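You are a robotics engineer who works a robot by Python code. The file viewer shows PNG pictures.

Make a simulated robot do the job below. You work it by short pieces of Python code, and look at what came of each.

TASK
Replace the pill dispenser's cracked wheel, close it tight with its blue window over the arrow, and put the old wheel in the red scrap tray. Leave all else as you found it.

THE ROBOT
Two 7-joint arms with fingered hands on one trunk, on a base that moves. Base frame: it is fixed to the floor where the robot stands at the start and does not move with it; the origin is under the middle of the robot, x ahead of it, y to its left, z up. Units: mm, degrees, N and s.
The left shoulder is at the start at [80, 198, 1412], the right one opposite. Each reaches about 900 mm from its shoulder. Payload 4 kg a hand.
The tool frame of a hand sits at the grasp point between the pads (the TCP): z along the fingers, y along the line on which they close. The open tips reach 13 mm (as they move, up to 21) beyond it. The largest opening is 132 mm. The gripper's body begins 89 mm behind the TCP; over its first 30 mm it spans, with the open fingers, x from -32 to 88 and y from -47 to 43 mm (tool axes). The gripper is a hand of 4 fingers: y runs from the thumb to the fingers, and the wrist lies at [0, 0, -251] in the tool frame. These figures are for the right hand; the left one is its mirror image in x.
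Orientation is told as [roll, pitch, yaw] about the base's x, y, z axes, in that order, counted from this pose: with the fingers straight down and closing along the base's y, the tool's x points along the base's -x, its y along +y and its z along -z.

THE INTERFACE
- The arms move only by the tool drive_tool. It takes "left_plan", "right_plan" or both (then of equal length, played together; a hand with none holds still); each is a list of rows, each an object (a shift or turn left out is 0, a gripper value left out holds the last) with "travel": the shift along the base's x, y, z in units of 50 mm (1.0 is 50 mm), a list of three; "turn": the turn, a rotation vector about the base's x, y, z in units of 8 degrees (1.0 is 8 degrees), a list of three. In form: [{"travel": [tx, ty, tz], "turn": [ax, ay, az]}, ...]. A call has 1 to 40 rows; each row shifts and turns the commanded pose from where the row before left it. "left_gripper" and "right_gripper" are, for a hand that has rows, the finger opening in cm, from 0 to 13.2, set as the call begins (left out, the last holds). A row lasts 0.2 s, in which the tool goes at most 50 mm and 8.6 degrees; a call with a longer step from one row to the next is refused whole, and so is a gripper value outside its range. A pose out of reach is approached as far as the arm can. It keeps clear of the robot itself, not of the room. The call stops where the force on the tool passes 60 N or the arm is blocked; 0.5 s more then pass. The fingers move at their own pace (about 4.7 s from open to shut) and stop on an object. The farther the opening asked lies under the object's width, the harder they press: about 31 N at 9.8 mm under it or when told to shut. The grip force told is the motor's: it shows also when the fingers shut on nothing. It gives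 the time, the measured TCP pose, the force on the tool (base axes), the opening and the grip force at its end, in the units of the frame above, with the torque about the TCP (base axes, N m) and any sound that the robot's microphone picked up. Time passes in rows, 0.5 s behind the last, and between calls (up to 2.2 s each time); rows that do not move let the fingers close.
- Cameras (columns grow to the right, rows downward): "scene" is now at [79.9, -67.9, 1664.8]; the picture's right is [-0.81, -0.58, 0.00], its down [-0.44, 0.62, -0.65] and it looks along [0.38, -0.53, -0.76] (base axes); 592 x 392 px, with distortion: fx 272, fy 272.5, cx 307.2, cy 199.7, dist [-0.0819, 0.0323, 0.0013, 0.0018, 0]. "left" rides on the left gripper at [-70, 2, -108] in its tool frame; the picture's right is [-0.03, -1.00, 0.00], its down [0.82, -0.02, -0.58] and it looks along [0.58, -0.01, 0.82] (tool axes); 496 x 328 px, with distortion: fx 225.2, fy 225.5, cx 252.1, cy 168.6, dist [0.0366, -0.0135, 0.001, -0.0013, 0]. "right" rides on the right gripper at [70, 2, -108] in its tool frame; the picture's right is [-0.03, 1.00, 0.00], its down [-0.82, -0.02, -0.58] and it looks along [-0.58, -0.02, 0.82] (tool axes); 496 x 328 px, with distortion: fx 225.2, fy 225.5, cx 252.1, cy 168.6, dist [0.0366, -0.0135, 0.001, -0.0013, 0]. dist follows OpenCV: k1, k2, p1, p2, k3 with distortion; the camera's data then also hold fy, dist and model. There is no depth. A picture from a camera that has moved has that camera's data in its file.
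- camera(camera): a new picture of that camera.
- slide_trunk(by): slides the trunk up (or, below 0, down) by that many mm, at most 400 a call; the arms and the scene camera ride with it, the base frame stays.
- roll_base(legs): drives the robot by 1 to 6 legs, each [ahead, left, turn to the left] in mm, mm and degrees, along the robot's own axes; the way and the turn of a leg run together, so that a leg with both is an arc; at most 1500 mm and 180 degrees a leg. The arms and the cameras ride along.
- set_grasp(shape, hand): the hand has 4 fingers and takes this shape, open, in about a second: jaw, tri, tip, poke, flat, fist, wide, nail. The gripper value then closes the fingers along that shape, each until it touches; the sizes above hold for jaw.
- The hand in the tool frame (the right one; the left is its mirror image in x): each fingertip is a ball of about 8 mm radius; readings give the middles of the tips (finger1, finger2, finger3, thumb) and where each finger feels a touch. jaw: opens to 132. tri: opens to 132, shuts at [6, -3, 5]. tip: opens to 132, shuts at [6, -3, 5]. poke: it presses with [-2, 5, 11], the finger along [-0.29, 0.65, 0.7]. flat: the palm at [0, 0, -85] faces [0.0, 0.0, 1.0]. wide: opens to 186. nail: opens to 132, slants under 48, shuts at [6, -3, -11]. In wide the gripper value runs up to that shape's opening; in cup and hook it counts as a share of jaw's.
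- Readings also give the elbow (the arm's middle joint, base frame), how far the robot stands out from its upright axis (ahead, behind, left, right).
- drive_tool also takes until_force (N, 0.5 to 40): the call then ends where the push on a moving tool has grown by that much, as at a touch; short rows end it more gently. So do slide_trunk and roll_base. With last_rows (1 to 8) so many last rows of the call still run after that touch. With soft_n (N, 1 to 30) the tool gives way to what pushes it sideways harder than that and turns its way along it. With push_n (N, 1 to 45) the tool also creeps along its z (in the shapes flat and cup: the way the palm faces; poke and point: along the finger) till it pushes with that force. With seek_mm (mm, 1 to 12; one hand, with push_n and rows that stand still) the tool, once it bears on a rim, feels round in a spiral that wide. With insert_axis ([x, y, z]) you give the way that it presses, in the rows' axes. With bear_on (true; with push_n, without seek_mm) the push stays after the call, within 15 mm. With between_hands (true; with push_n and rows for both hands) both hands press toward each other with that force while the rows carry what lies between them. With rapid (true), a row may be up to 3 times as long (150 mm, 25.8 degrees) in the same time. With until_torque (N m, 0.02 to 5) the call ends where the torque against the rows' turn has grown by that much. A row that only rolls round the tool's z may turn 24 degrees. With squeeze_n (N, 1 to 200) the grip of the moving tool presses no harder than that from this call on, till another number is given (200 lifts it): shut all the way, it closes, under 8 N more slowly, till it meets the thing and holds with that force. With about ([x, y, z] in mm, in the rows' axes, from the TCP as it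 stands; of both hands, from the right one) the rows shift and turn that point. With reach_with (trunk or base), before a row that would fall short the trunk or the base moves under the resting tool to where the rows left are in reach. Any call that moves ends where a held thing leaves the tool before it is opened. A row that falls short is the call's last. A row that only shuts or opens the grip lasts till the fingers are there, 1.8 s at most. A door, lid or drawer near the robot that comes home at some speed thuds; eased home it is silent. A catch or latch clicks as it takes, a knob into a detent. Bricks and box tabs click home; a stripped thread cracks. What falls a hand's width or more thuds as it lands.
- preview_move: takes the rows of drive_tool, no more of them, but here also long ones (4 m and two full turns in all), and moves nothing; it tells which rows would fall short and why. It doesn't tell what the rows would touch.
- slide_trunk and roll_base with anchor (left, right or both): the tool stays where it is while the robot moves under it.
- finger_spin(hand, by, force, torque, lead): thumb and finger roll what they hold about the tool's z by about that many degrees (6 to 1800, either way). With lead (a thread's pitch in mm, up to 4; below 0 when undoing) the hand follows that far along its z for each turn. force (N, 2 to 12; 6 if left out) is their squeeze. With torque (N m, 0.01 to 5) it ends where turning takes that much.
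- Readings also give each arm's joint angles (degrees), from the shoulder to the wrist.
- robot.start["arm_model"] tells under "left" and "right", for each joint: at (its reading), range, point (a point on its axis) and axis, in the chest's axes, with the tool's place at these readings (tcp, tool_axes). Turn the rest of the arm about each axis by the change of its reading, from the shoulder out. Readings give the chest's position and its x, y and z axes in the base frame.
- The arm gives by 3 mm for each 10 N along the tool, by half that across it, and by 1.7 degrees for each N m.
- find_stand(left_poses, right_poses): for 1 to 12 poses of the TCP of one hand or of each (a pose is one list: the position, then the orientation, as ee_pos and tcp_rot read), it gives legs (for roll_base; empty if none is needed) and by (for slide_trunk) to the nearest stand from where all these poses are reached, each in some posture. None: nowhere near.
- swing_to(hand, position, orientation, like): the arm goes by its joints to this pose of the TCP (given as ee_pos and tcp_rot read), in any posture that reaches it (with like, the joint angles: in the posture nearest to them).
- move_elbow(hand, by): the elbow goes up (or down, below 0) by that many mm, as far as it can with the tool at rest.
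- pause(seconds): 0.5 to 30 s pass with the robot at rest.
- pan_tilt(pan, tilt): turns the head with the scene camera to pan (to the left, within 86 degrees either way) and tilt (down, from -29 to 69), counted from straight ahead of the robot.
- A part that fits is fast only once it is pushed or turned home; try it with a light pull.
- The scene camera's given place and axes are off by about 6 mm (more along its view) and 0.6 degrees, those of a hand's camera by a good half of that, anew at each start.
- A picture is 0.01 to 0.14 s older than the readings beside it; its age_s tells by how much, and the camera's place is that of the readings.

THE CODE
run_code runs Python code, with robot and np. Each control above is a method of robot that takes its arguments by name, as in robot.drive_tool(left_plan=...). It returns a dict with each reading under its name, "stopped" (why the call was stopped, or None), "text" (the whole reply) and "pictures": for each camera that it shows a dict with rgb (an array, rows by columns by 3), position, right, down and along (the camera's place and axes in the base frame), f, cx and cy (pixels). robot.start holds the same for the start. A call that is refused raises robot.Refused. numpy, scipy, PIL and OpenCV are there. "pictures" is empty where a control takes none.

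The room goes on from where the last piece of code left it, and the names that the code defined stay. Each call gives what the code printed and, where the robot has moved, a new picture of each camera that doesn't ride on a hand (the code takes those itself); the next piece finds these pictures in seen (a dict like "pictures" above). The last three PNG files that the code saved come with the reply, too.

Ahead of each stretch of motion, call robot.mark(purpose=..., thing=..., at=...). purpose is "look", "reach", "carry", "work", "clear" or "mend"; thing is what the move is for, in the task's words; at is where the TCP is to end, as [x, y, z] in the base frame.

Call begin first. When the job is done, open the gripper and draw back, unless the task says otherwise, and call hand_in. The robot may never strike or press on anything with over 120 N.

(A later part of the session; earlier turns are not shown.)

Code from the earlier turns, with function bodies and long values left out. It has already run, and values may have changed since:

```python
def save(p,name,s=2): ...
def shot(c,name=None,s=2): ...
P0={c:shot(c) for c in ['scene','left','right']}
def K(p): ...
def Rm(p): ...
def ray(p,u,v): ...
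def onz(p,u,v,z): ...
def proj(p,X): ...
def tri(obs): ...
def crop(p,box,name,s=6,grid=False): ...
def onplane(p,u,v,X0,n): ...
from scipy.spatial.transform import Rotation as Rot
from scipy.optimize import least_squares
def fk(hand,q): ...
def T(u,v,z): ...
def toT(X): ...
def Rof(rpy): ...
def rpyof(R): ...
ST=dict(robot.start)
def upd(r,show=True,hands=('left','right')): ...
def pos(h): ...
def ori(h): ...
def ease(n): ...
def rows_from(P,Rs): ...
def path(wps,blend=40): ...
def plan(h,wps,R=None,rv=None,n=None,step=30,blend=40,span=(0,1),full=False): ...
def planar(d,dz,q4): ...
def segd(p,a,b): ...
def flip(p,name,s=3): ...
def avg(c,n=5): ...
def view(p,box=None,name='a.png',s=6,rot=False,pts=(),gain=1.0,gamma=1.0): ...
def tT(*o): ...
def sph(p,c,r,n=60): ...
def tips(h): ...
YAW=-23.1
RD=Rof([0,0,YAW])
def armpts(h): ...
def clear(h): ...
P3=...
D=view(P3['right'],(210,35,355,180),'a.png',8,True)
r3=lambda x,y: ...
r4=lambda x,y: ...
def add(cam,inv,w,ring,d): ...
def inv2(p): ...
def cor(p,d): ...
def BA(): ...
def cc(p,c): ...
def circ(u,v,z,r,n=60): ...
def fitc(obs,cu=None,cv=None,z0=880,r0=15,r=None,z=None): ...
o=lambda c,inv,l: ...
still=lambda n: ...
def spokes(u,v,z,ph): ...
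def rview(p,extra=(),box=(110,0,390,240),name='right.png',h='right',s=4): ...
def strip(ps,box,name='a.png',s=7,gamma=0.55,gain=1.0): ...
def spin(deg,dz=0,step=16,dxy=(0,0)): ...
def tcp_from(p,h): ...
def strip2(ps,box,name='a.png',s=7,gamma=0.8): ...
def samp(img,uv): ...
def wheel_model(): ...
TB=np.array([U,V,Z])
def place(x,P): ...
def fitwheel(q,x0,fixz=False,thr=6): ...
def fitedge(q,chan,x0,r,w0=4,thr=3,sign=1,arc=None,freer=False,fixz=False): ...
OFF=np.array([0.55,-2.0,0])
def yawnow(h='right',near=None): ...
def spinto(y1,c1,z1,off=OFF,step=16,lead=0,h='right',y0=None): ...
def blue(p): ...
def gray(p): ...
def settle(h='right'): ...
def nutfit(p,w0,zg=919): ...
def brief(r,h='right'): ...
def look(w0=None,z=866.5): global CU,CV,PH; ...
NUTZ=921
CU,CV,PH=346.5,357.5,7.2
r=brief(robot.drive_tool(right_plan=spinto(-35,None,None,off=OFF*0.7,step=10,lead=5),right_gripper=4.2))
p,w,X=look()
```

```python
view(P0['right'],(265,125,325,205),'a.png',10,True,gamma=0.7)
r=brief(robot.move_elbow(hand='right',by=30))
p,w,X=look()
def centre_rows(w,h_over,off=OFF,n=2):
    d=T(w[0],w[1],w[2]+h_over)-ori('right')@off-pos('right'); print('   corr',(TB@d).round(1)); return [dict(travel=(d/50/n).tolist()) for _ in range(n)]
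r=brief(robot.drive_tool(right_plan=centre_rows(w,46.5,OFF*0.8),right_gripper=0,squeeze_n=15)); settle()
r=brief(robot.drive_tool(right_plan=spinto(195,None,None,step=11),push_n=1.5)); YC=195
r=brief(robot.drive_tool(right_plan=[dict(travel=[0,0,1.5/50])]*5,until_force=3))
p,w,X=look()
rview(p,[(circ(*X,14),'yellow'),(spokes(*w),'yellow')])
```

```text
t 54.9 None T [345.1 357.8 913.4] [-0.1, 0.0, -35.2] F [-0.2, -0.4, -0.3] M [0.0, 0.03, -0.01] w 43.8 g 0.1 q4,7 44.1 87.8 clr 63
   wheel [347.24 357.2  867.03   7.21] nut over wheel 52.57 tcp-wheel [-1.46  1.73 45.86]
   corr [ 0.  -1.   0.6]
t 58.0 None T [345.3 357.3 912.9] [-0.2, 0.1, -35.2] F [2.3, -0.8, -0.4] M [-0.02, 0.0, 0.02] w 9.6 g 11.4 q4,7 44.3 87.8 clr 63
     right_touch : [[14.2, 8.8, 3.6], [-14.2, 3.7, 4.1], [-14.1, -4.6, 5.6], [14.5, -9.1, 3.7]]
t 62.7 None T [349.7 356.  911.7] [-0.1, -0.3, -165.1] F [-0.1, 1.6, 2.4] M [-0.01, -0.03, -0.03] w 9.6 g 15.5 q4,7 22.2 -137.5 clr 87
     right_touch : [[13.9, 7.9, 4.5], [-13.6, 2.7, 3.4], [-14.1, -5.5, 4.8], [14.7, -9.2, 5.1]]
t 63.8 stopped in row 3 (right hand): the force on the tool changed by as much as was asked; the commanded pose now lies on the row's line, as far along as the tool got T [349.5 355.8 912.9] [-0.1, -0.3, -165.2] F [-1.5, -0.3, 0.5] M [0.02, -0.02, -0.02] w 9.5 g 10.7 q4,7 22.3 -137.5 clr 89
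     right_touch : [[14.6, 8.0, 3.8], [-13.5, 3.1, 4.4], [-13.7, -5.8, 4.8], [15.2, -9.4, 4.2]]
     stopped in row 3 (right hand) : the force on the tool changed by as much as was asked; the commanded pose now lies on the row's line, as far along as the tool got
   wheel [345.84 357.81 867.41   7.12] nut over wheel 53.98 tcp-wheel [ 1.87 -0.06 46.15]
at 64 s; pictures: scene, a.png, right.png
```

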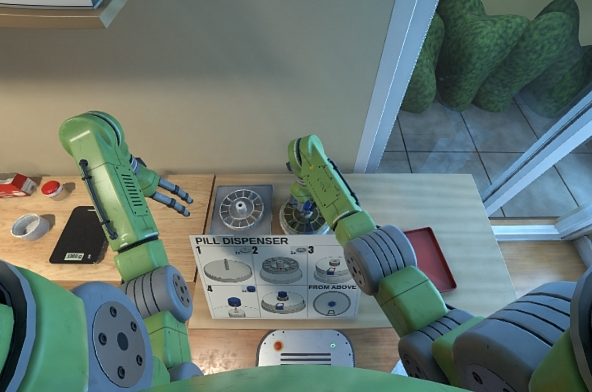

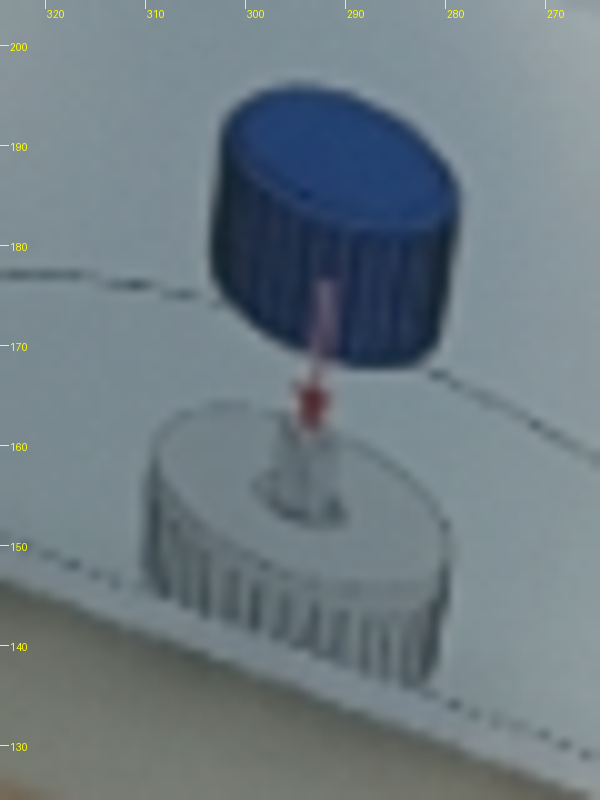

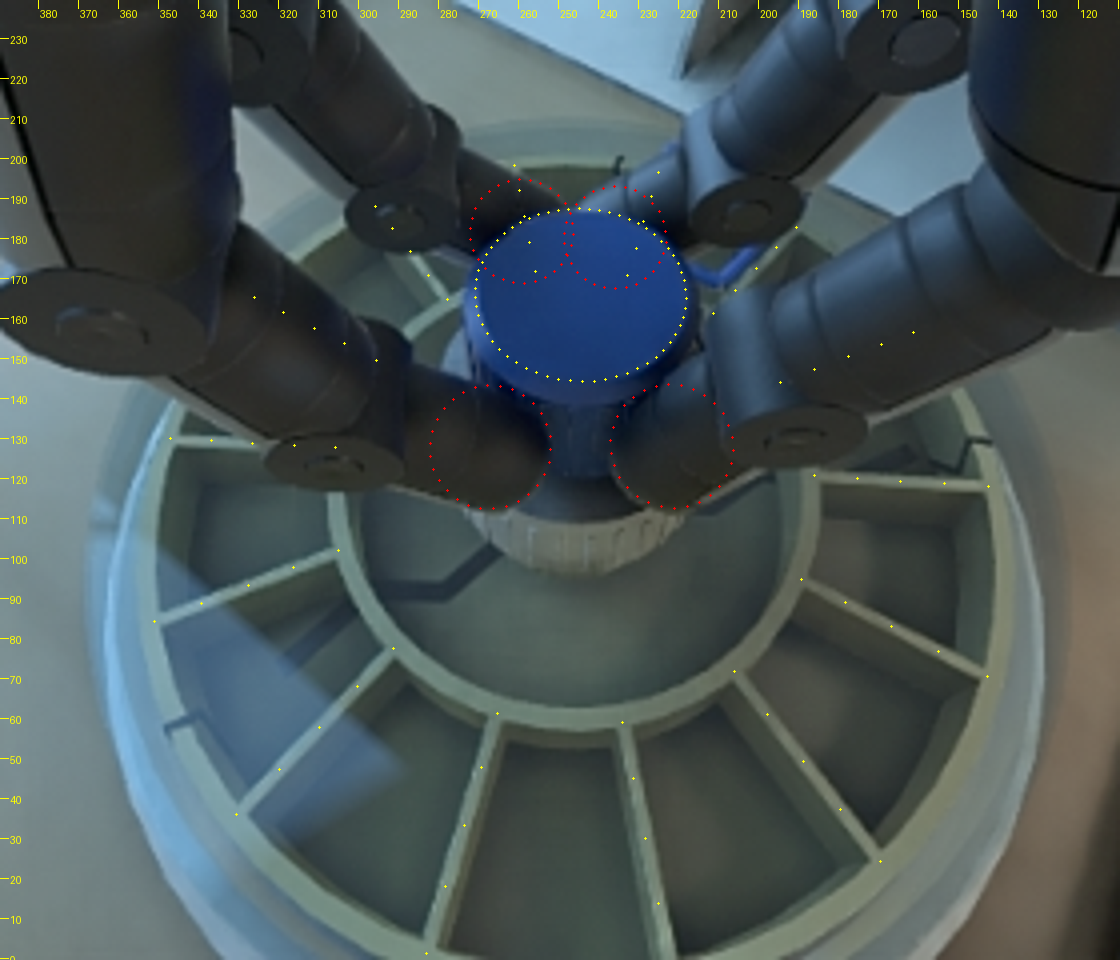

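```python
TOT=240+225+230
r=brief(robot.drive_tool(right_plan=spinto(-35,None,None,off=OFF*0.7,step=11,lead=4),right_gripper=4.2)); YC=-35
print(r['right_elbow'],r['chest position'],r['right_joint angles'])
r=brief(robot.move_elbow(hand='right',by=45)); print(r['text'])
p,w,X=look()
rview(p,[(circ(*X,14),'yellow'),(spokes(*w),'yellow')])
```

```text
t 70.5 None T [347.5 355.9 912.4] [0.0, 0.1, -34.8] F [0.1, 0.0, -0.2] M [-0.02, -0.02, 0.01] w 43.2 g 0.0 q4,7 50.5 85.7 clr 58
[330.8, -622.4, 1171.6] [164.2, -409.8, 1427.4] [-23.9, 10.0, 35.4, 50.5, 140.3, 118.0, 85.7]
t 71.4 None T [347.6 356.  912.5] [0.0, 0.1, -34.8] F [-0.3, 0.0, 0.2] M [0.02, 0.0, 0.02] w 43.2 g 0.0 q4,7 50.5 85.7 clr 58
clock: 71.4
left_ee_pos: [702.2, -237.0, 1076.2]
left_tcp_rot: [0.0, 0.1, 156.7]
left_force: [0.3, 0.4, -0.1]
left_wrist_torque: [0.0, -0.02, 0.0]
left_width: 132.0
left_gripper_force: 0.0
left_shape: jaw
left_fingertips: [[-17.8, 73.6, 5.7], [18.2, 74.5, 5.4], [17.5, -75.0, 5.1], [-18.0, -74.4, 5.3]]
left_joint angles: [26.7, -21.2, 80.2, 59.3, 105.0, 164.8, -11.8]
left_elbow: [415.7, -252.4, 1215.6]
right_ee_pos: [639.3, -617.3, 912.5]
right_tcp_rot: [0.0, 0.1, -34.8]
right_force: [-0.3, 0.0, 0.2]
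right_wrist_torque: [0.02, 0.0, 0.02]
right_width: 43.2
right_gripper_force: 0.0
right_shape: tip
right_fingertips: [[18.0, 30.1, 5.0], [-18.0, 29.0, 5.0], [-18.6, -28.3, 5.3], [19.4, -28.6, 4.4]]
right_joint angles: [-23.9, 10.0, 35.4, 50.5, 140.3, 117.9, 85.7]
right_elbow: [330.8, -622.4, 1171.6]
trunk travel left (down, up): [-836.0, 4.0]
robot x, y, heading: [164.0, -412.3, -23.2]
stands out: [573.0, 275.0, 456.0, 286.0]
chest position: [164.2, -409.8, 1427.4]
chest axes: [[0.9187, -0.395, -0.0021], [0.395, 0.9187, -0.0009], [0.0023, 0.0, 1.0]]
head pan, tilt: [-0.1, 59.9]
   wheel [347.15 357.37 865.75   7.19] nut over wheel 53.37 tcp-wheel [-0.4  -0.05 45.43]
at 71 s; pictures: scene, right.png
```

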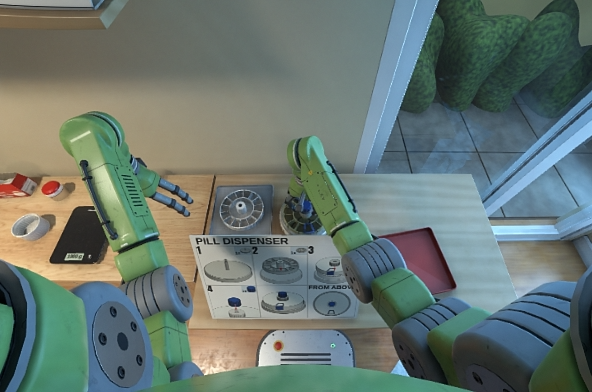

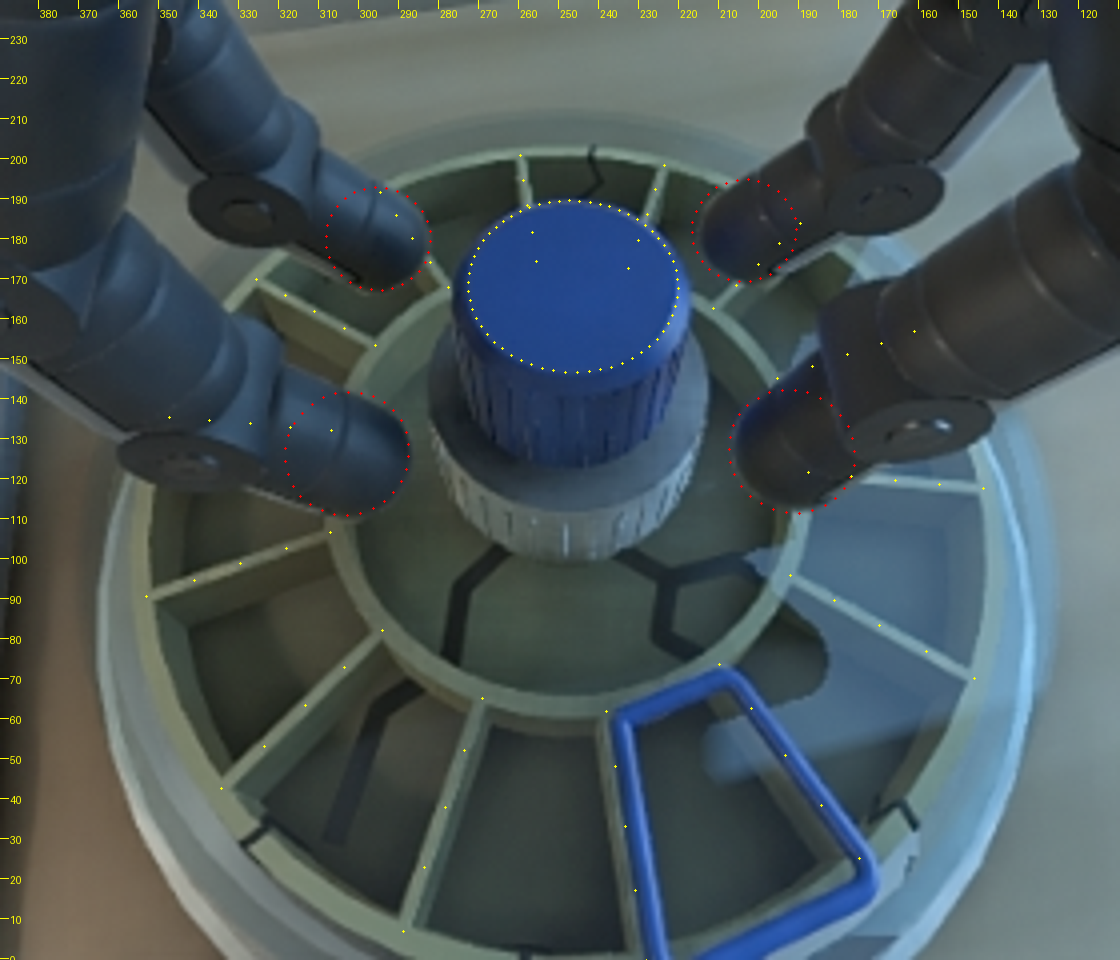

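```python
def undo_stroke(w,y1=198):
    global YC,TOT,NUTZ
    rise=TOT/360*1.25
    brief(robot.drive_tool(right_plan=centre_rows(w,44.5+rise,OFF*0.8),right_gripper=0,squeeze_n=15)); settle()
    y0=YC; r=brief(robot.drive_tool(right_plan=spinto(y1,None,None,step=11),push_n=1.5)); YC=y1; TOT+=y1-y0; NUTZ=918.5+TOT/360*1.25
    if r['stopped']: return 'stop'
    r=brief(robot.drive_tool(right_plan=[dict(travel=[0,0,1.5/50])]*5,until_force=3))
    return 'holds' if r['stopped'] else 'free'
def wind(y1,g=4.0):
    global YC
    settle(); r=brief(robot.drive_tool(right_plan=spinto(y1,None,None,off=OFF*0.8,step=11,lead=4),right_gripper=g)); YC=y1; return r
for i in range(3):
    w0=w.copy(); res=undo_stroke(w); print('==',res,TOT)
    p,w,X=look()
    if res!='holds': break
    r=wind(-40); p,w,X=look()
    if r['stopped'] or clear('right')<52 or np.abs(w-w0).max()>5: break
rview(p,[(circ(*X,14),'yellow'),(spokes(*w),'yellow')])
```

```text
corr [-1.1  0.8  1.5]
t 74.7 None T [346.3 357.3 911.9] [-0.1, 0.2, -34.8] F [0.3, 2.1, -2.6] M [0.02, 0.01, -0.01] w 9.8 g 12.5 q4,7 50.3 85.7 clr 59
     right_touch : [[14.1, 6.5, 3.9], [-13.6, 4.1, 4.4], [-14.0, -6.7, 4.8], [13.6, -10.2, 4.0]]
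t 79.6 None T [349.2 355.9 911.4] [0.2, -0.2, -161.9] F [-3.5, 1.6, 2.6] M [0.05, -0.01, -0.02] w 9.3 g 14.6 q4,7 28.4 -142.0 clr 80
     right_touch : [[14.7, 6.1, 4.1], [-13.7, 1.9, 4.4], [-13.8, -7.9, 3.8], [15.0, -10.4, 3.8]]
t 80.8 stopped in row 3 (right hand): the force on the tool changed by as much as was asked; the commanded pose now lies on the row's line, as far along as the tool got T [349.2 356.  911.6] [0.1, -0.2, -161.9] F [-1.3, 0.2, -0.1] M [0.05, -0.06, -0.02] w 9.3 g 14.7 q4,7 28.7 -142.0 clr 81
     right_touch : [[14.3, 6.6, 4.5], [-14.2, 2.0, 4.0], [-13.0, -8.1, 3.1], [15.5, -9.8, 4.1]]
     stopped in row 3 (right hand) : the force on the tool changed by as much as was asked; the commanded pose now lies on the row's line, as far along as the tool got
== holds 928
   wheel [345.83 356.88 867.63   7.25] nut over wheel 54.47 tcp-wheel [ 2.26  0.6  44.8 ]
t 87.7 None T [346.3 357.  910.1] [-0.1, -0.1, -40.0] F [0.1, -0.4, -0.7] M [0.0, -0.01, 0.01] w 39.2 g 0.1 q4,7 55.9 90.1 clr 51
   wheel [347.03 358.2  866.23   7.43] nut over wheel 53.74 tcp-wheel [-0.95  0.39 43.85]
at 88 s; pictures: scene, right.png
```

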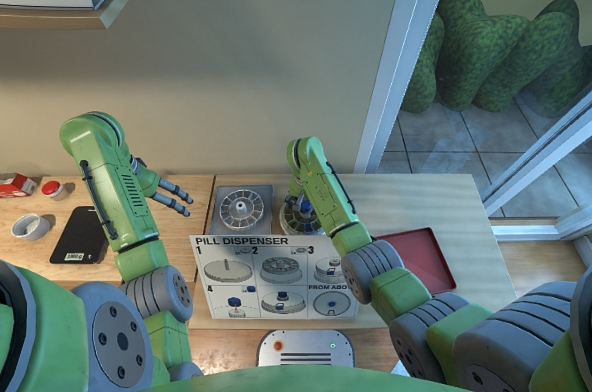

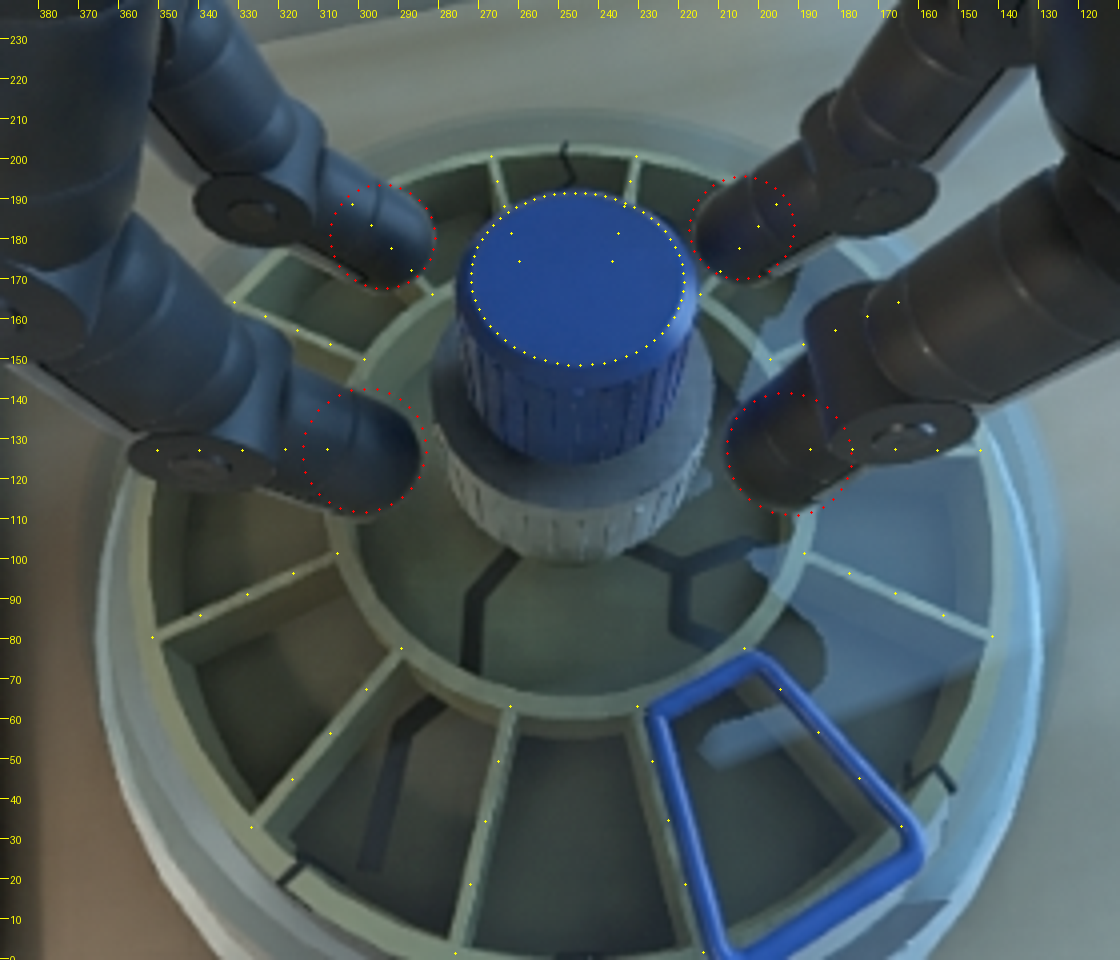

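```python
r=brief(robot.drive_tool(right_plan=plan('right',[pos('right')+[0,0,30]],n=3)))
r=brief(robot.move_elbow(hand='right',by=55)); print(r['right_elbow'],r['chest position'],r['right_joint angles'])
```

```text
t 88.6 None T [346.7 355.1 940.7] [0.0, -0.2, -40.0] F [-0.1, -0.3, -0.5] M [0.03, -0.02, 0.01] w 39.2 g 0.1 q4,7 57.3 85.9 clr 66
t 89.6 None T [346.3 355.1 940.3] [-0.1, -0.1, -40.0] F [0.0, -0.7, 0.9] M [0.02, -0.01, 0.02] w 39.2 g 0.0 q4,7 57.1 85.9 clr 65
[333.6, -618.0, 1167.9] [164.0, -408.9, 1427.4] [-24.0, 10.9, 33.4, 57.1, 135.0, 126.5, 85.9]
at 90 s; pictures: scene
```

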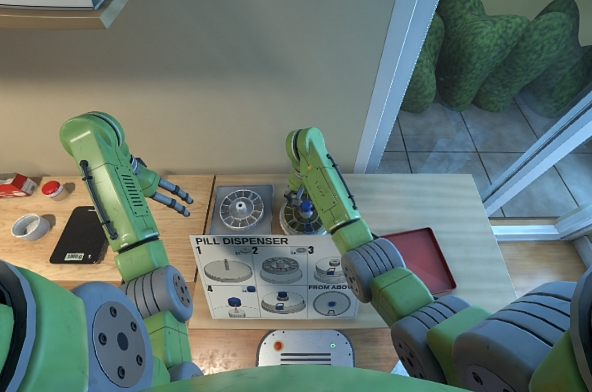

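```python
def fkb(h,q):
    pts,tcp,R=fk(h,q); Rc=np.array(ST['chest axes']); return np.array(ST['chest position'])+tcp@Rc,Rc.T@R,np.array(ST['chest position'])+pts@Rc
def ik(h,P,R,q4,q0=None):
    q0=np.array(ST[h+'_joint angles'] if q0 is None else q0,float)
    def f(q):
        p,Rq,_=fkb(h,q); return np.r_[p-P,200*Rot.from_matrix(Rq@R.T).as_rotvec(),q[3]-q4]
    s=least_squares(f,q0); return s.x,s.cost
def clr_q(h,q):
    a=toT(fkb(h,q)[2]); E=[np.array([u,182,1088.]) for u in np.linspace(72,495,86)]
    return round(min(segd(e,a[i],a[i+1]) for e in E for i in range(1,5)))
q0=np.array(ST['right_joint angles']); p0,Rq0,_=fkb('right',q0)
q1,c=ik('right',p0,Rq0,24); print(q1,c)
for t in np.linspace(0,1,6): print(toT(fkb('right',q0+(q1-q0)*t)[0])-toT(p0),clr_q('right',q0+(q1-q0)*t))
```

```text
[-24.     2.47  64.05  24.   144.21 110.07  95.15] 5.757649894562874e-26
[0. 0. 0.] 65
[-0.27  2.34 -1.14] 71
[-0.44  3.56 -1.66] 78
[-0.48  3.6  -1.6 ] 86
[-0.34  2.42 -1.03] 94
[0. 0. 0.] 103
at 90 s; pictures: none, as the robot has not moved
```

```python
def swing(h,P,R,q4,q0=None):
    pf,Rf,_=fkb(h,ST[h+'_joint angles']); q1,c=ik(h,P+(pf-pos(h)),R,q4,q0); print('   like',q1.round(1))
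    return brief(robot.swing_to(hand=h,position=np.round(P,2).tolist(),orientation=rpyof(R).round(2).tolist(),like=q1.round(2).tolist()),h)
r=swing('right',pos('right'),Rof([0,0,-40]),27); print(r['right_elbow'],r['chest position'],r['right_joint angles'])
p,w,X=look()
```

```text
like [-23.8   2.7  61.8  27.  143.7 111.6  94.2]
t 90.7 None T [346.4 355.8 940.4] [-0.1, -0.2, -40.0] F [-0.9, -0.1, -0.2] M [0.02, -0.05, 0.0] w 39.2 g 0.0 q4,7 57.5 86.1 clr 65
[325.3, -621.3, 1163.1] [163.8, -408.8, 1427.4] [-24.2, 10.6, 33.5, 57.5, 135.0, 126.6, 86.1]
   wheel [348.8  356.94 867.64   7.38] nut over wheel 54.64 tcp-wheel [-1.84 -0.93 73.24]
at 91 s; pictures: scene
```

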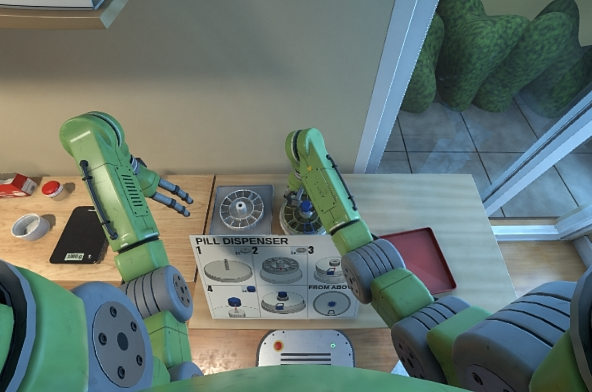

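```python
for back in (0,55,70):
  for nm,sh,tg in (('R nut',(538,-85),(347,357,914)),('R hub',(538,-85),(347,357,886)),('L hub',(143,-85),(347,357,886)),('L new',(143,-85),(125,387,861))):
    sv=sh[1]-back; d=np.hypot(tg[0]-sh[0],tg[1]-sv); dc=d*(182-sv)/(tg[1]-sv); o_=[]
    for q4 in (10,20,30,40,50,60,70):
        x,pts,c=planar(d,1429-tg[2]-251,q4)
        e=np.array([dc,1088-1429]); 
        if c<1 and x[1]>-26: o_.append((q4,int(x[1]),int(min(segd(e,pts[i],pts[i+1]) for i in range(1,5)))))
    print(back,nm,int(np.hypot(d,1429-tg[2]-251)),o_)
```

```text
0 R nut 549 [(10, 67, 103), (20, 61, 91), (30, 54, 80), (40, 45, 69), (50, 35, 58), (60, 23, 48), (70, 9, 41)]
0 R hub 563 [(10, 61, 86), (20, 55, 75), (30, 48, 63), (40, 39, 53), (50, 29, 43), (60, 16, 34), (70, 2, 28)]
0 L hub 567 [(10, 59, 87), (20, 53, 75), (30, 46, 64), (40, 37, 53), (50, 26, 43), (60, 14, 35), (70, 0, 29)]
0 L new 568 [(10, 58, 75), (20, 52, 63), (30, 45, 51), (40, 36, 39), (50, 26, 29), (60, 13, 20), (70, -1, 14)]
55 R nut 594 [(10, 46, 107), (20, 40, 96), (30, 33, 85), (40, 23, 75), (50, 12, 67), (60, -2, 61), (70, -22, 61)]
55 R hub 607 [(10, 39, 92), (20, 33, 81), (30, 25, 70), (40, 15, 61), (50, 3, 54), (60, -13, 51)]
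55 L hub 611 [(10, 36, 93), (20, 30, 82), (30, 23, 72), (40, 13, 63), (50, 0, 56), (60, -18, 55)]
55 L new 615 [(10, 33, 83), (20, 28, 71), (30, 20, 59), (40, 10, 50), (50, -3, 44), (60, -24, 45)]
70 R nut 606 [(10, 39, 110), (20, 33, 99), (30, 26, 88), (40, 16, 79), (50, 3, 72), (60, -13, 69)]
70 R hub 619 [(10, 30, 95), (20, 25, 84), (30, 17, 74), (40, 6, 66), (50, -7, 61)]
70 L hub 623 [(10, 27, 98), (20, 22, 86), (30, 14, 76), (40, 3, 68), (50, -12, 65)]
70 L new 628 [(10, 24, 89), (20, 18, 76), (30, 10, 65), (40, -1, 58), (50, -20, 57)]
at 91 s; pictures: none, as the robot has not moved
```

```python
robot.mark(purpose='reach',thing='blue nut (step back so the forearm clears the card)',at=T(347,357,914).round().tolist())
r=upd(robot.roll_base(legs=[[-70,0,0]],anchor='both')); print(toT(r['robot x, y, heading']),r['chest position'],clear('right'),clear('left'))
p,w,X=look()
rview(p,[(circ(*X,14),'yellow'),(spokes(*w),'yellow')])
```

```text
t 92.9 stopped: None
left pos [700.0, -236.1, 1074.5] T [ -26.9  262.5 1074.5] rot [0.0, 0.0, 156.7] F [0.1, -0.7, 0.2] M [0.01, -0.05, -0.01] w 132.0 g 0.1 q [22.7, -1.0, 65.1, 53.7, 107.4, 162.2, -5.4] elbT [  85.   -3. 1217.]
right pos [638.3, -615.4, 939.3] T [346.2 354.4 939.3] rot [-0.1, -0.1, -40.0] F [-0.2, 0.4, 0.7] M [0.01, -0.01, 0.01] w 39.2 g 0.0 q [-21.1, 29.9, 21.3, 43.3, 141.3, 115.8, 89.3] elbT [ 455.   65. 1204.]
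[ 343.74 -235.52  -23.4 ] [99.9, -380.9, 1427.5] 90 171
   wheel [346.98 356.97 867.1    7.46] nut over wheel 54.66 tcp-wheel [-1.27 -1.71 72.67]
at 93 s; pictures: scene, right.png
```

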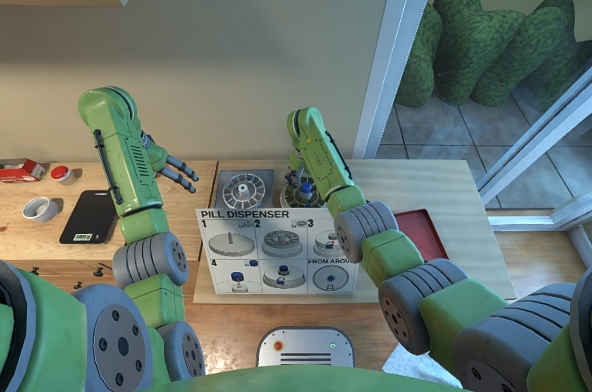

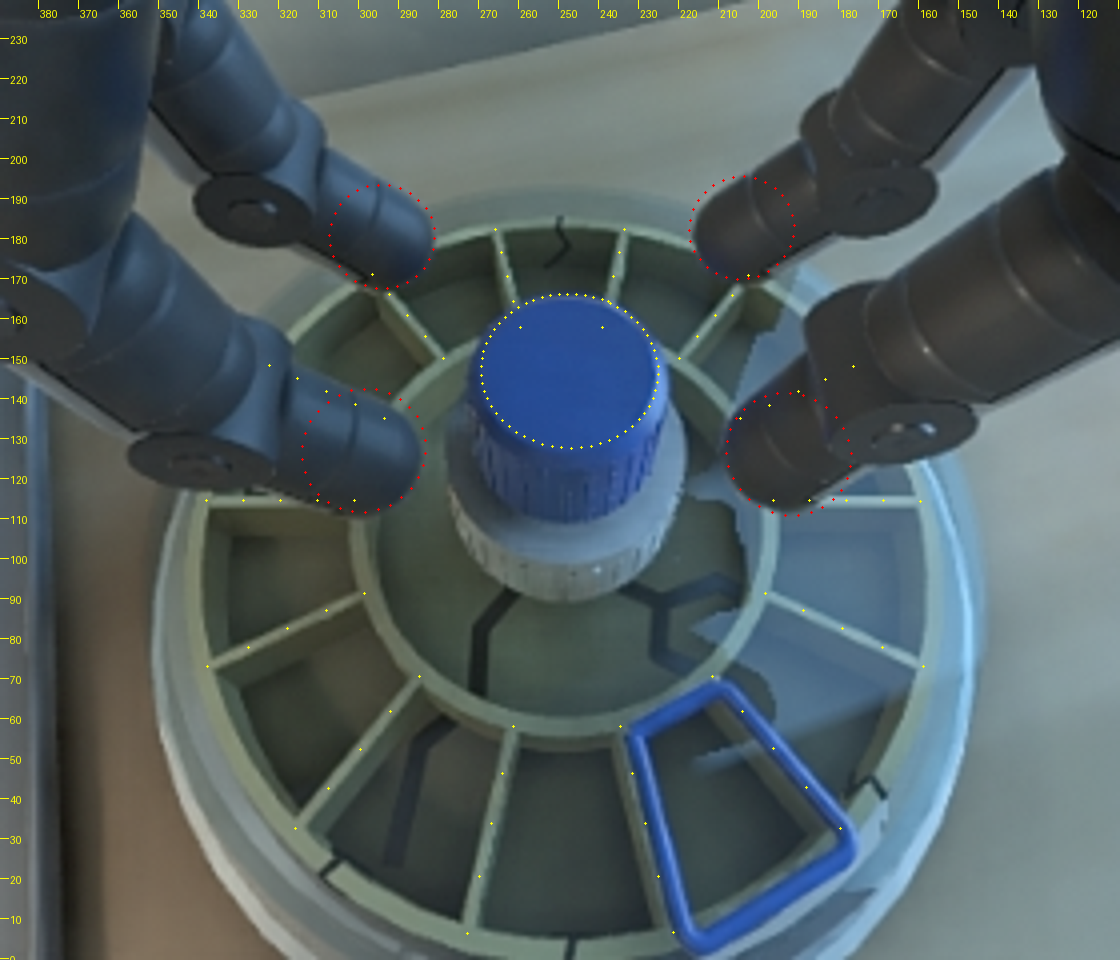

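```python
robot.mark(purpose='work',thing='blue nut of the pill dispenser (unscrew)',at=T(347,357,916).round().tolist())
def wind(y1,w,h_over,g=4.0,lead=4):
    global YC
    settle(); r=brief(robot.drive_tool(right_plan=spinto(y1,w[:2],w[2]+h_over,off=OFF*0.8,step=11 if lead else 7,lead=lead),right_gripper=g)); YC=y1; return r
def undo_stroke(w,y1=198):
    global YC,TOT,NUTZ
    rows=centre_rows(w,pos('right')[2]-w[2],OFF*0.8,1)
    if np.linalg.norm(rows[0]['travel'])*50<1.5: rows=still(1)
    brief(robot.drive_tool(right_plan=rows,right_gripper=0,squeeze_n=15)); settle()
    y0=YC; r=brief(robot.drive_tool(right_plan=spinto(y1,None,None,step=11),push_n=1.5)); YC=y1; TOT+=y1-y0; NUTZ=918+TOT/360*1.25
    if r['stopped']: return 'stop'
    r=brief(robot.drive_tool(right_plan=[dict(travel=[0,0,1.5/50])]*5,until_force=3))
    return 'holds' if r['stopped'] else 'free'
wind(-72,w,46+TOT/360*1.25,lead=0); p,w,X=look()
for i in range(2):
    w0=w.copy(); res=undo_stroke(w); print('==',res,TOT)
    p,w,X=look()
    if res!='holds': break
    r=wind(-72,w,47+TOT/360*1.25); p,w,X=look()
    if r['stopped'] or clear('right')<55 or np.abs(w-w0).max()>5: break
rview(p,[(circ(*X,14),'yellow'),(spokes(*w),'yellow')]); print(ST['chest position'])
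```

```text
t 94.3 None T [347. 357. 916.] [-0.2, 0.0, -72.3] F [0.3, -0.5, -0.3] M [0.01, 0.0, -0.02] w 39.2 g 0.0 q4,7 43.1 124.1 clr 79
   wheel [346.87 357.61 867.09   7.34] nut over wheel 54.25 tcp-wheel [-0.36  1.3  49.55]
   corr [-0.4  0.2 -0. ]
t 97.3 None T [348.  357.6 916.2] [-0.3, -0.1, -72.2] F [0.02, 0.12, -0.15] M [-0.05, -0.04, -0.02] w 6.9 g 12.0 q4,7 43.4 123.9 clr 78
     right_touch : [[13.8, 8.2, 5.4], [-14.6, 4.4, 3.9], [-13.8, -5.8, 5.2], [13.8, -9.5, 4.3]]
t 102.8 None T [350.  355.5 916.2] [0.0, -0.2, -161.8] F [-0.9, 2.6, 2.5] M [0.05, 0.0, -0.03] w 8.0 g 14.8 q4,7 21.3 -142.4 clr 100
     right_touch : [[14.1, 6.9, 4.8], [-13.7, 2.4, 4.0], [-14.0, -7.2, 4.2], [15.2, -9.5, 4.3]]
t 103.8 stopped in row 3 (right hand): the force on the tool changed by as much as was asked; the commanded pose now lies on the row's line, as far along as the tool got T [349.1 356.1 917. ] [0.0, -0.3, -161.8] F [0.0, 1.4, -0.7] M [0.03, 0.0, 0.0] w 7.7 g 13.5 q4,7 21.2 -142.5 clr 99
     right_touch : [[13.3, 6.9, 4.2], [-14.4, 1.8, 2.9], [-13.5, -7.2, 4.1], [15.3, -10.0, 4.4]]
     stopped in row 3 (right hand) : the force on the tool changed by as much as was asked; the commanded pose now lies on the row's line, as far along as the tool got
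== holds 1198
   wheel [346.   356.35 867.54   7.31] nut over wheel 56.65 tcp-wheel [ 2.29  0.39 49.69]
t 111.7 None T [346.7 358.  917. ] [-0.1, -0.3, -71.8] F [0.2, -0.3, -0.4] M [-0.03, 0.0, -0.04] w 41.3 g 0.0 q4,7 46.3 123.1 clr 76
   wheel [346.22 357.94 866.25   7.23] nut over wheel 55.0 tcp-wheel [-0.56  1.31 50.62]
   corr [-0.1  0.2  0. ]
t 114.0 None T [346.8 358.4 916.9] [-0.1, -0.3, -71.8] F [0.31, -0.05, 0.07] M [0.01, -0.02, 0.0] w 11.0 g 10.8 q4,7 46.3 123.1 clr 76
     right_touch : [[14.0, 7.2, 2.3], [-14.0, 1.8, 5.0], [-14.6, -6.2, 4.1], [16.0, -10.1, 2.6]]
t 119.5 None T [350.6 355.9 914.1] [0.1, -0.5, -161.7] F [-1.3, 0.2, 3.4] M [-0.02, 0.0, 0.01] w 10.2 g 14.9 q4,7 25.4 -143.3 clr 94
     right_touch : [[14.2, 6.4, 4.9], [-13.9, 0.9, 4.5], [-14.0, -6.3, 3.8], [14.8, -9.9, 2.6]]
t 121.0 None T [350.6 356.7 921.4] [-0.1, -0.4, -161.8] F [-1.4, -0.3, 0.0] M [0.02, 0.0, -0.04] w 10.8 g 10.5 q4,7 25.6 -143.7 clr 98
     right_touch : [[13.5, 6.9, 3.4], [-13.8, 2.0, 3.6], [-14.1, -6.8, 3.8], [15.4, -11.5, 2.9]]
== free 1468
   wheel [345.56 357.09 867.45   7.38] nut over wheel 61.85 tcp-wheel [ 2.17  1.08 54.83]
[100.5, -380.7, 1426.7]
at 121 s; pictures: scene, right.png
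```

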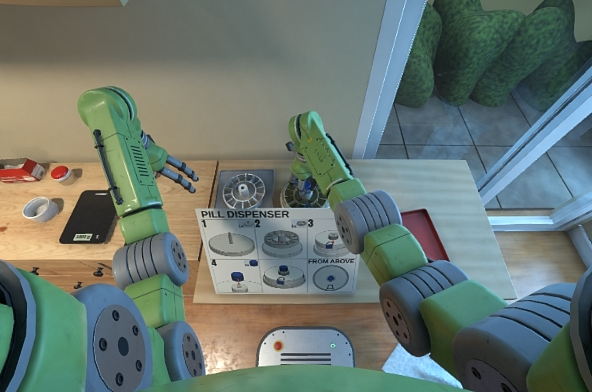

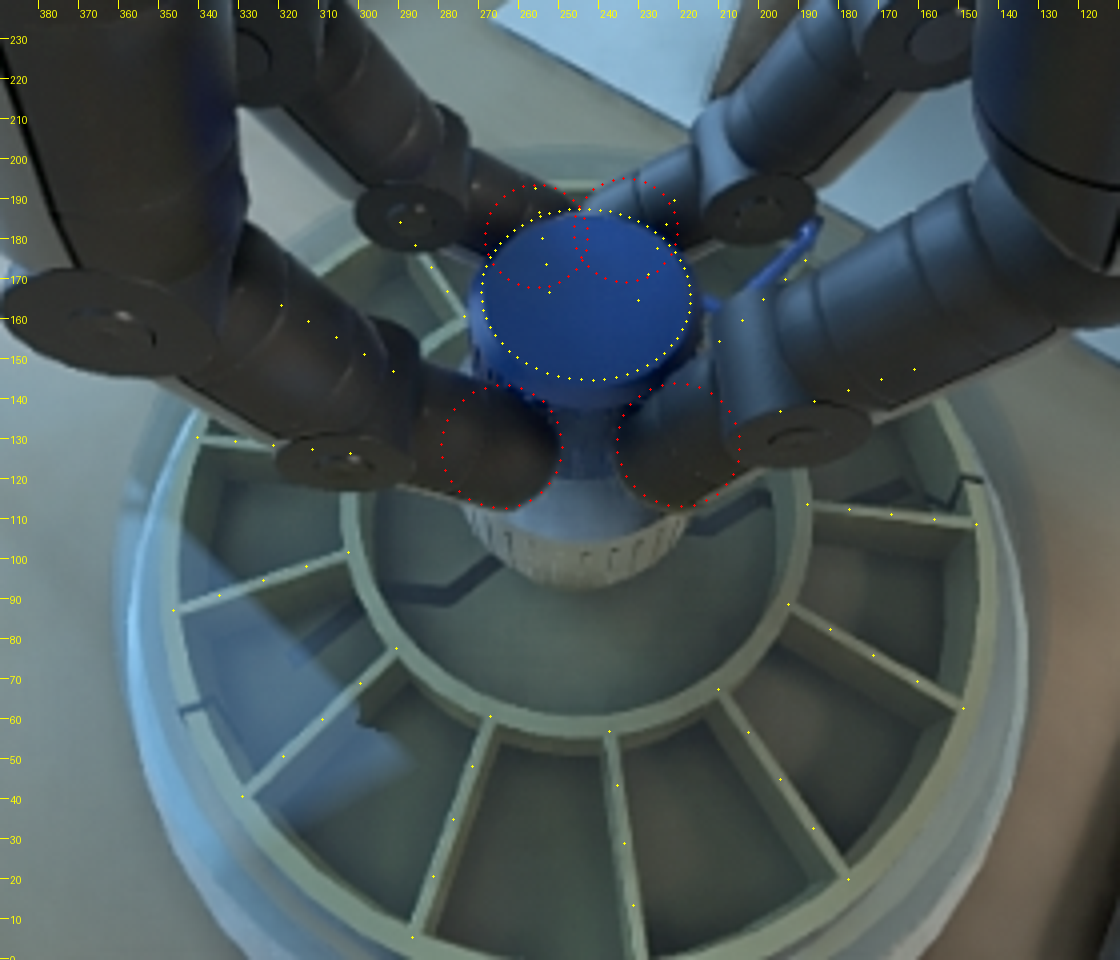

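```python
PNUT=p; NUT_REL=toT(pos('right'))-w[:3]
robot.mark(purpose='carry',thing='blue nut (set aside on the table)',at=T(855,200,835).round().tolist())
t0=toT(pos('right'))
rp=plan('right',[T(t0[0],t0[1],975),T(620,335,975),T(855,200,930),T(855,200,852)],rv=[0,0,67-198],step=22,blend=25,span=(0.08,0.92))
pv=robot.preview_move(right_plan=rp)['text']; print(len(rp),pv)
if pv.startswith('every'):
    brief(robot.drive_tool(right_plan=rp)); settle()
    brief(robot.drive_tool(right_plan=[dict(travel=[0,0,-2.5/50])]*11,until_force=2.5))
    p=avg('right',3); print(settle()); rview(p,box=(0,0,496,328),s=2)
```

```text
31 every row is in reach
right fingertips at the last pose, as now bent (base frame): [[278.0, -1037.0, 848.0], [298.0, -1006.0, 848.0], [311.0, -1012.0, 848.0], [299.0, -1047.0, 848.0]]
t 128.5 None T [856.8 198.4 852.2] [0.1, -0.1, 67.0] F [0.0, -0.1, 0.3] M [-0.01, -0.01, 0.0] w 10.7 g 10.5 q4,7 43.9 -74.5 clr 266
     right_touch : [[13.5, 6.9, 4.4], [-13.9, 3.4, 3.7], [-14.1, -5.7, 3.6], [14.0, -10.0, 2.8]]
t 130.5 stopped in row 8 (right hand): the force on the tool changed by as much as was asked; the commanded pose now lies on the row's line, as far along as the tool got T [858.  198.6 836.6] [0.1, -0.2, 67.0] F [-0.5, -0.5, 0.1] M [0.01, 0.0, -0.03] w 11.2 g 12.1 q4,7 42.4 -72.9 clr 266
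     right_touch : [[14.4, 6.6, 5.0], [-14.0, 1.9, 3.6], [-13.6, -6.0, 3.4], [15.1, -10.2, 3.1]]
     stopped in row 8 (right hand) : the force on the tool changed by as much as was asked; the commanded pose now lies on the row's line, as far along as the tool got
[856.09 199.97 836.17]
at 131 s; pictures: scene, right.png
```

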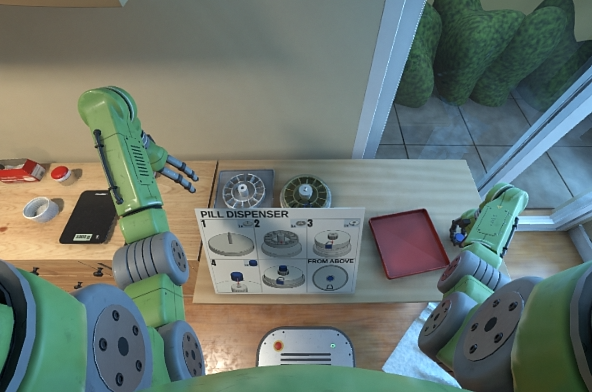

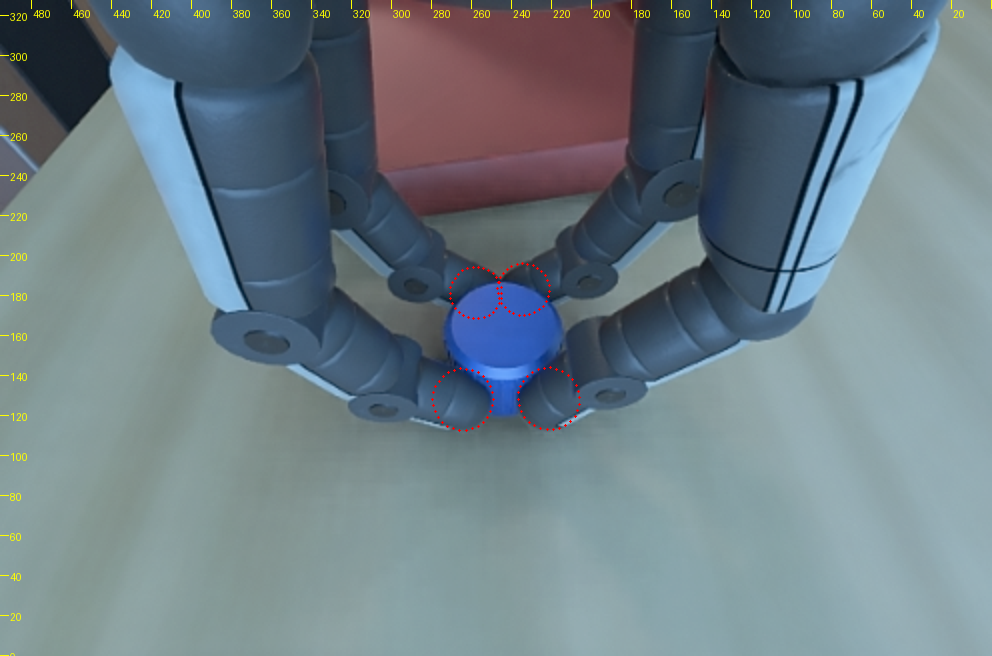

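```python
NUT_POSE=(np.array([857,199.3,836.4]),67.0); PNUT2=p
robot.mark(purpose='clear',thing='blue nut',at=T(857,199,880).round().tolist())
brief(robot.drive_tool(right_plan=still(3)+plan('right',[pos('right')+[0,0,40]],n=3),right_gripper=5.2)); settle()
PNUT3=avg('right',3); PS=avg('scene',4)
robot.mark(purpose='reach',thing='lid of the pill dispenser',at=T(346,357,890).round().tolist())
rp=plan('right',[T(830,215,950),T(620,330,975),T(345.5,357.5,975),T(345.5,357.5,940)],R=RD,step=28,blend=40)
pv=robot.preview_move(right_plan=rp)['text']; print(len(rp),pv)
if pv.startswith('every'):
    brief(robot.drive_tool(right_plan=rp)); YC=YAW
def look2(z=866.5,h='right',n=4):
    p=avg(h,n); w=fitwheel(cc(p,h),[CU,CV,z,PH]); t=settle(h); print('   wheel',w,'tcp',t,'tcp-wheel',t-w[0][:3]); return p,w[0]
p,w=look2(); P11=p
F=rview(p,[(spokes(*w),'yellow')],box=(130,0,370,210),s=5)
flip(PNUT3,'a.png',2)
```

```text
t 133.4 None T [857.9 198.6 876.9] [0.0, -0.1, 67.0] F [0.8, -0.1, 0.7] M [0.0, 0.03, 0.01] w 51.6 g 0.1 q4,7 46.2 -77.2 clr 267
22 every row is in reach
right fingertips at the last pose, as now bent (base frame): [[635.0, -578.0, 933.0], [668.0, -592.0, 934.0], [641.0, -655.0, 934.0], [608.0, -640.0, 933.0]]
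t 138.9 None T [347.4 353.5 939.1] [-0.3, 0.0, -23.1] F [1.5, -0.5, 0.5] M [0.01, -0.03, -0.01] w 51.3 g 0.0 q4,7 50.1 71.0 clr 84
   wheel (array([347.59, 358.48, 863.57,   7.26]), 149, 0.21) tcp [347.63 356.18 938.83] tcp-wheel [ 0.04 -2.3  75.26]
at 139 s; pictures: scene, right.png, a.png
```

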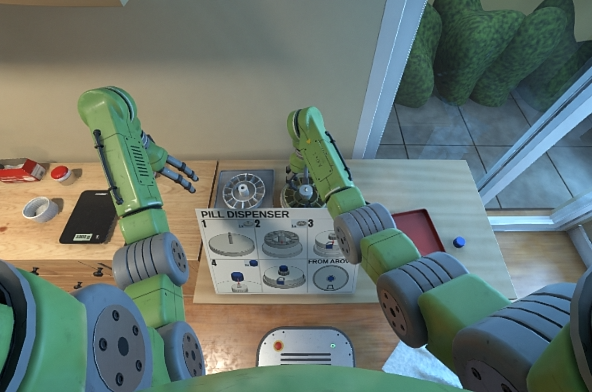

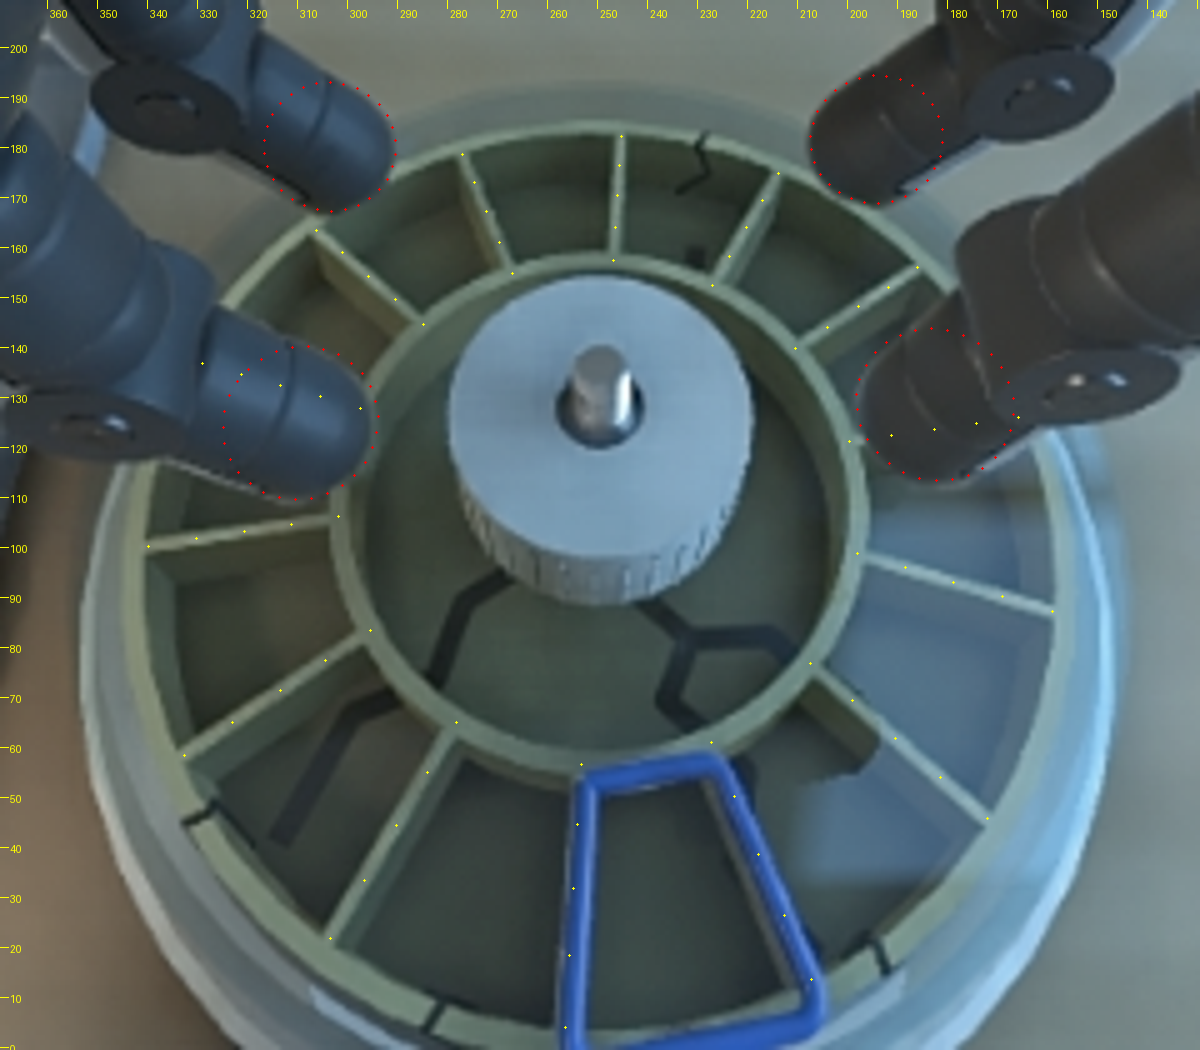

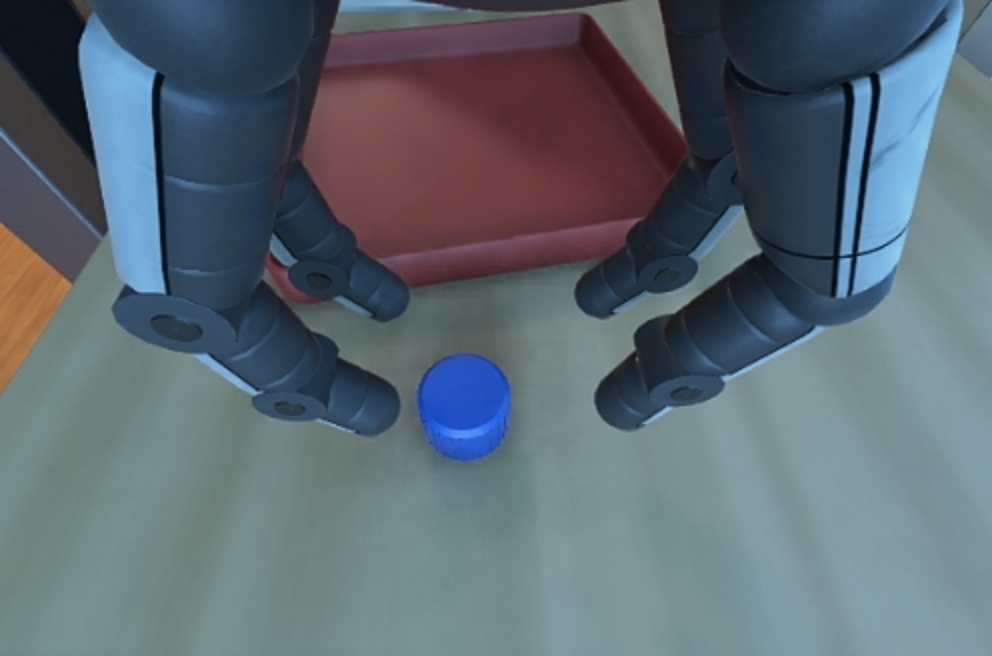

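```python
q=cc(P11['right'] if 'right' in P11 and isinstance(P11['right'],dict) else P11,'right')
dz=866.3-w[2]
print('wheel',w)
print('knob top',fitc(o('right',F,[(448,420),(754,425),(600,275),(600,557),(490,515),(710,520)]),w[0],w[1],895))
print('knob top free',fitc(o('right',F,[(448,420),(754,425),(600,275),(600,557),(490,515),(710,520)]),z=893))
print('knob bottom',fitc(o('right',F,[(598,604),(500,563),(700,565)]),w[0],w[1],875,r=23))
print('hole',fitc(o('right',F,[(555,408),(645,410),(600,449)]),z=893))
print('stud top',fitc(o('right',F,[(574,372),(630,372),(602,345)]),w[0],w[1],905))
for z in (868,870,872):
    c4=np.array([toT(onz(q,*F(*xy)[1:],z)) for xy in [(586,783),(714,762),(817,1022)]]); d=c4[:,:2]-w[:2]
    print(z,np.linalg.norm(d,axis=1),np.degrees(np.arctan2(d[:,1],d[:,0])))
q3=cc(P3['right'],'right'); w3=fitwheel(q3,[352.3,363,866.3,-1])[0]
c4=np.array([toT(onz(q3,*D(*xy)[1:],w3[2]+6)) for xy in [(490,698),(610,695),(436,906),(640,900)]]); d=c4[:,:2]-w3[:2]; print('start window',np.linalg.norm(d,axis=1),np.degrees(np.arctan2(d[:,1],d[:,0])))
d=toT(onz(q3,285,46.3,w3[2]-40))[:2]-w3[:2]; print('arrow',np.linalg.norm(d),np.degrees(np.arctan2(d[1],d[0])),w3)
qn=cc(PNUT3,'right'); print('nut',toT(onz(qn,495-464/2,327-391/2,843)))
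```

```text
wheel [347.59 358.48 863.57   7.26]
knob top (array([347.59, 358.48, 889.71,  22.63]), 1.56)
knob top free (array([345.21, 357.05, 893.  ,  22.09]), 0.14)
knob bottom (array([347.59, 358.48, 870.37,  23.  ]), 1.1)
hole (array([345.06, 356.9 , 893.  ,   6.5 ]), 0.0)
stud top (array([347.59, 358.48, 904.47,   4.07]), 1.82)
868 [46.33 46.35 77.65] [-94.55 -71.7  -71.52]
870 [46.62 46.58 77.52] [-94.55 -72.09 -71.75]
872 [46.91 46.81 77.39] [-94.55 -72.47 -71.99]
start window [45.09 44.96 75.3  75.19] [-102.83  -78.83 -101.95  -79.1 ]
arrow 88.928556986674 -91.61893976129497 [352.65 361.83 869.26  -0.98]
nut [856.81 191.14 843.  ]
at 139 s; pictures: none, as the robot has not moved
```

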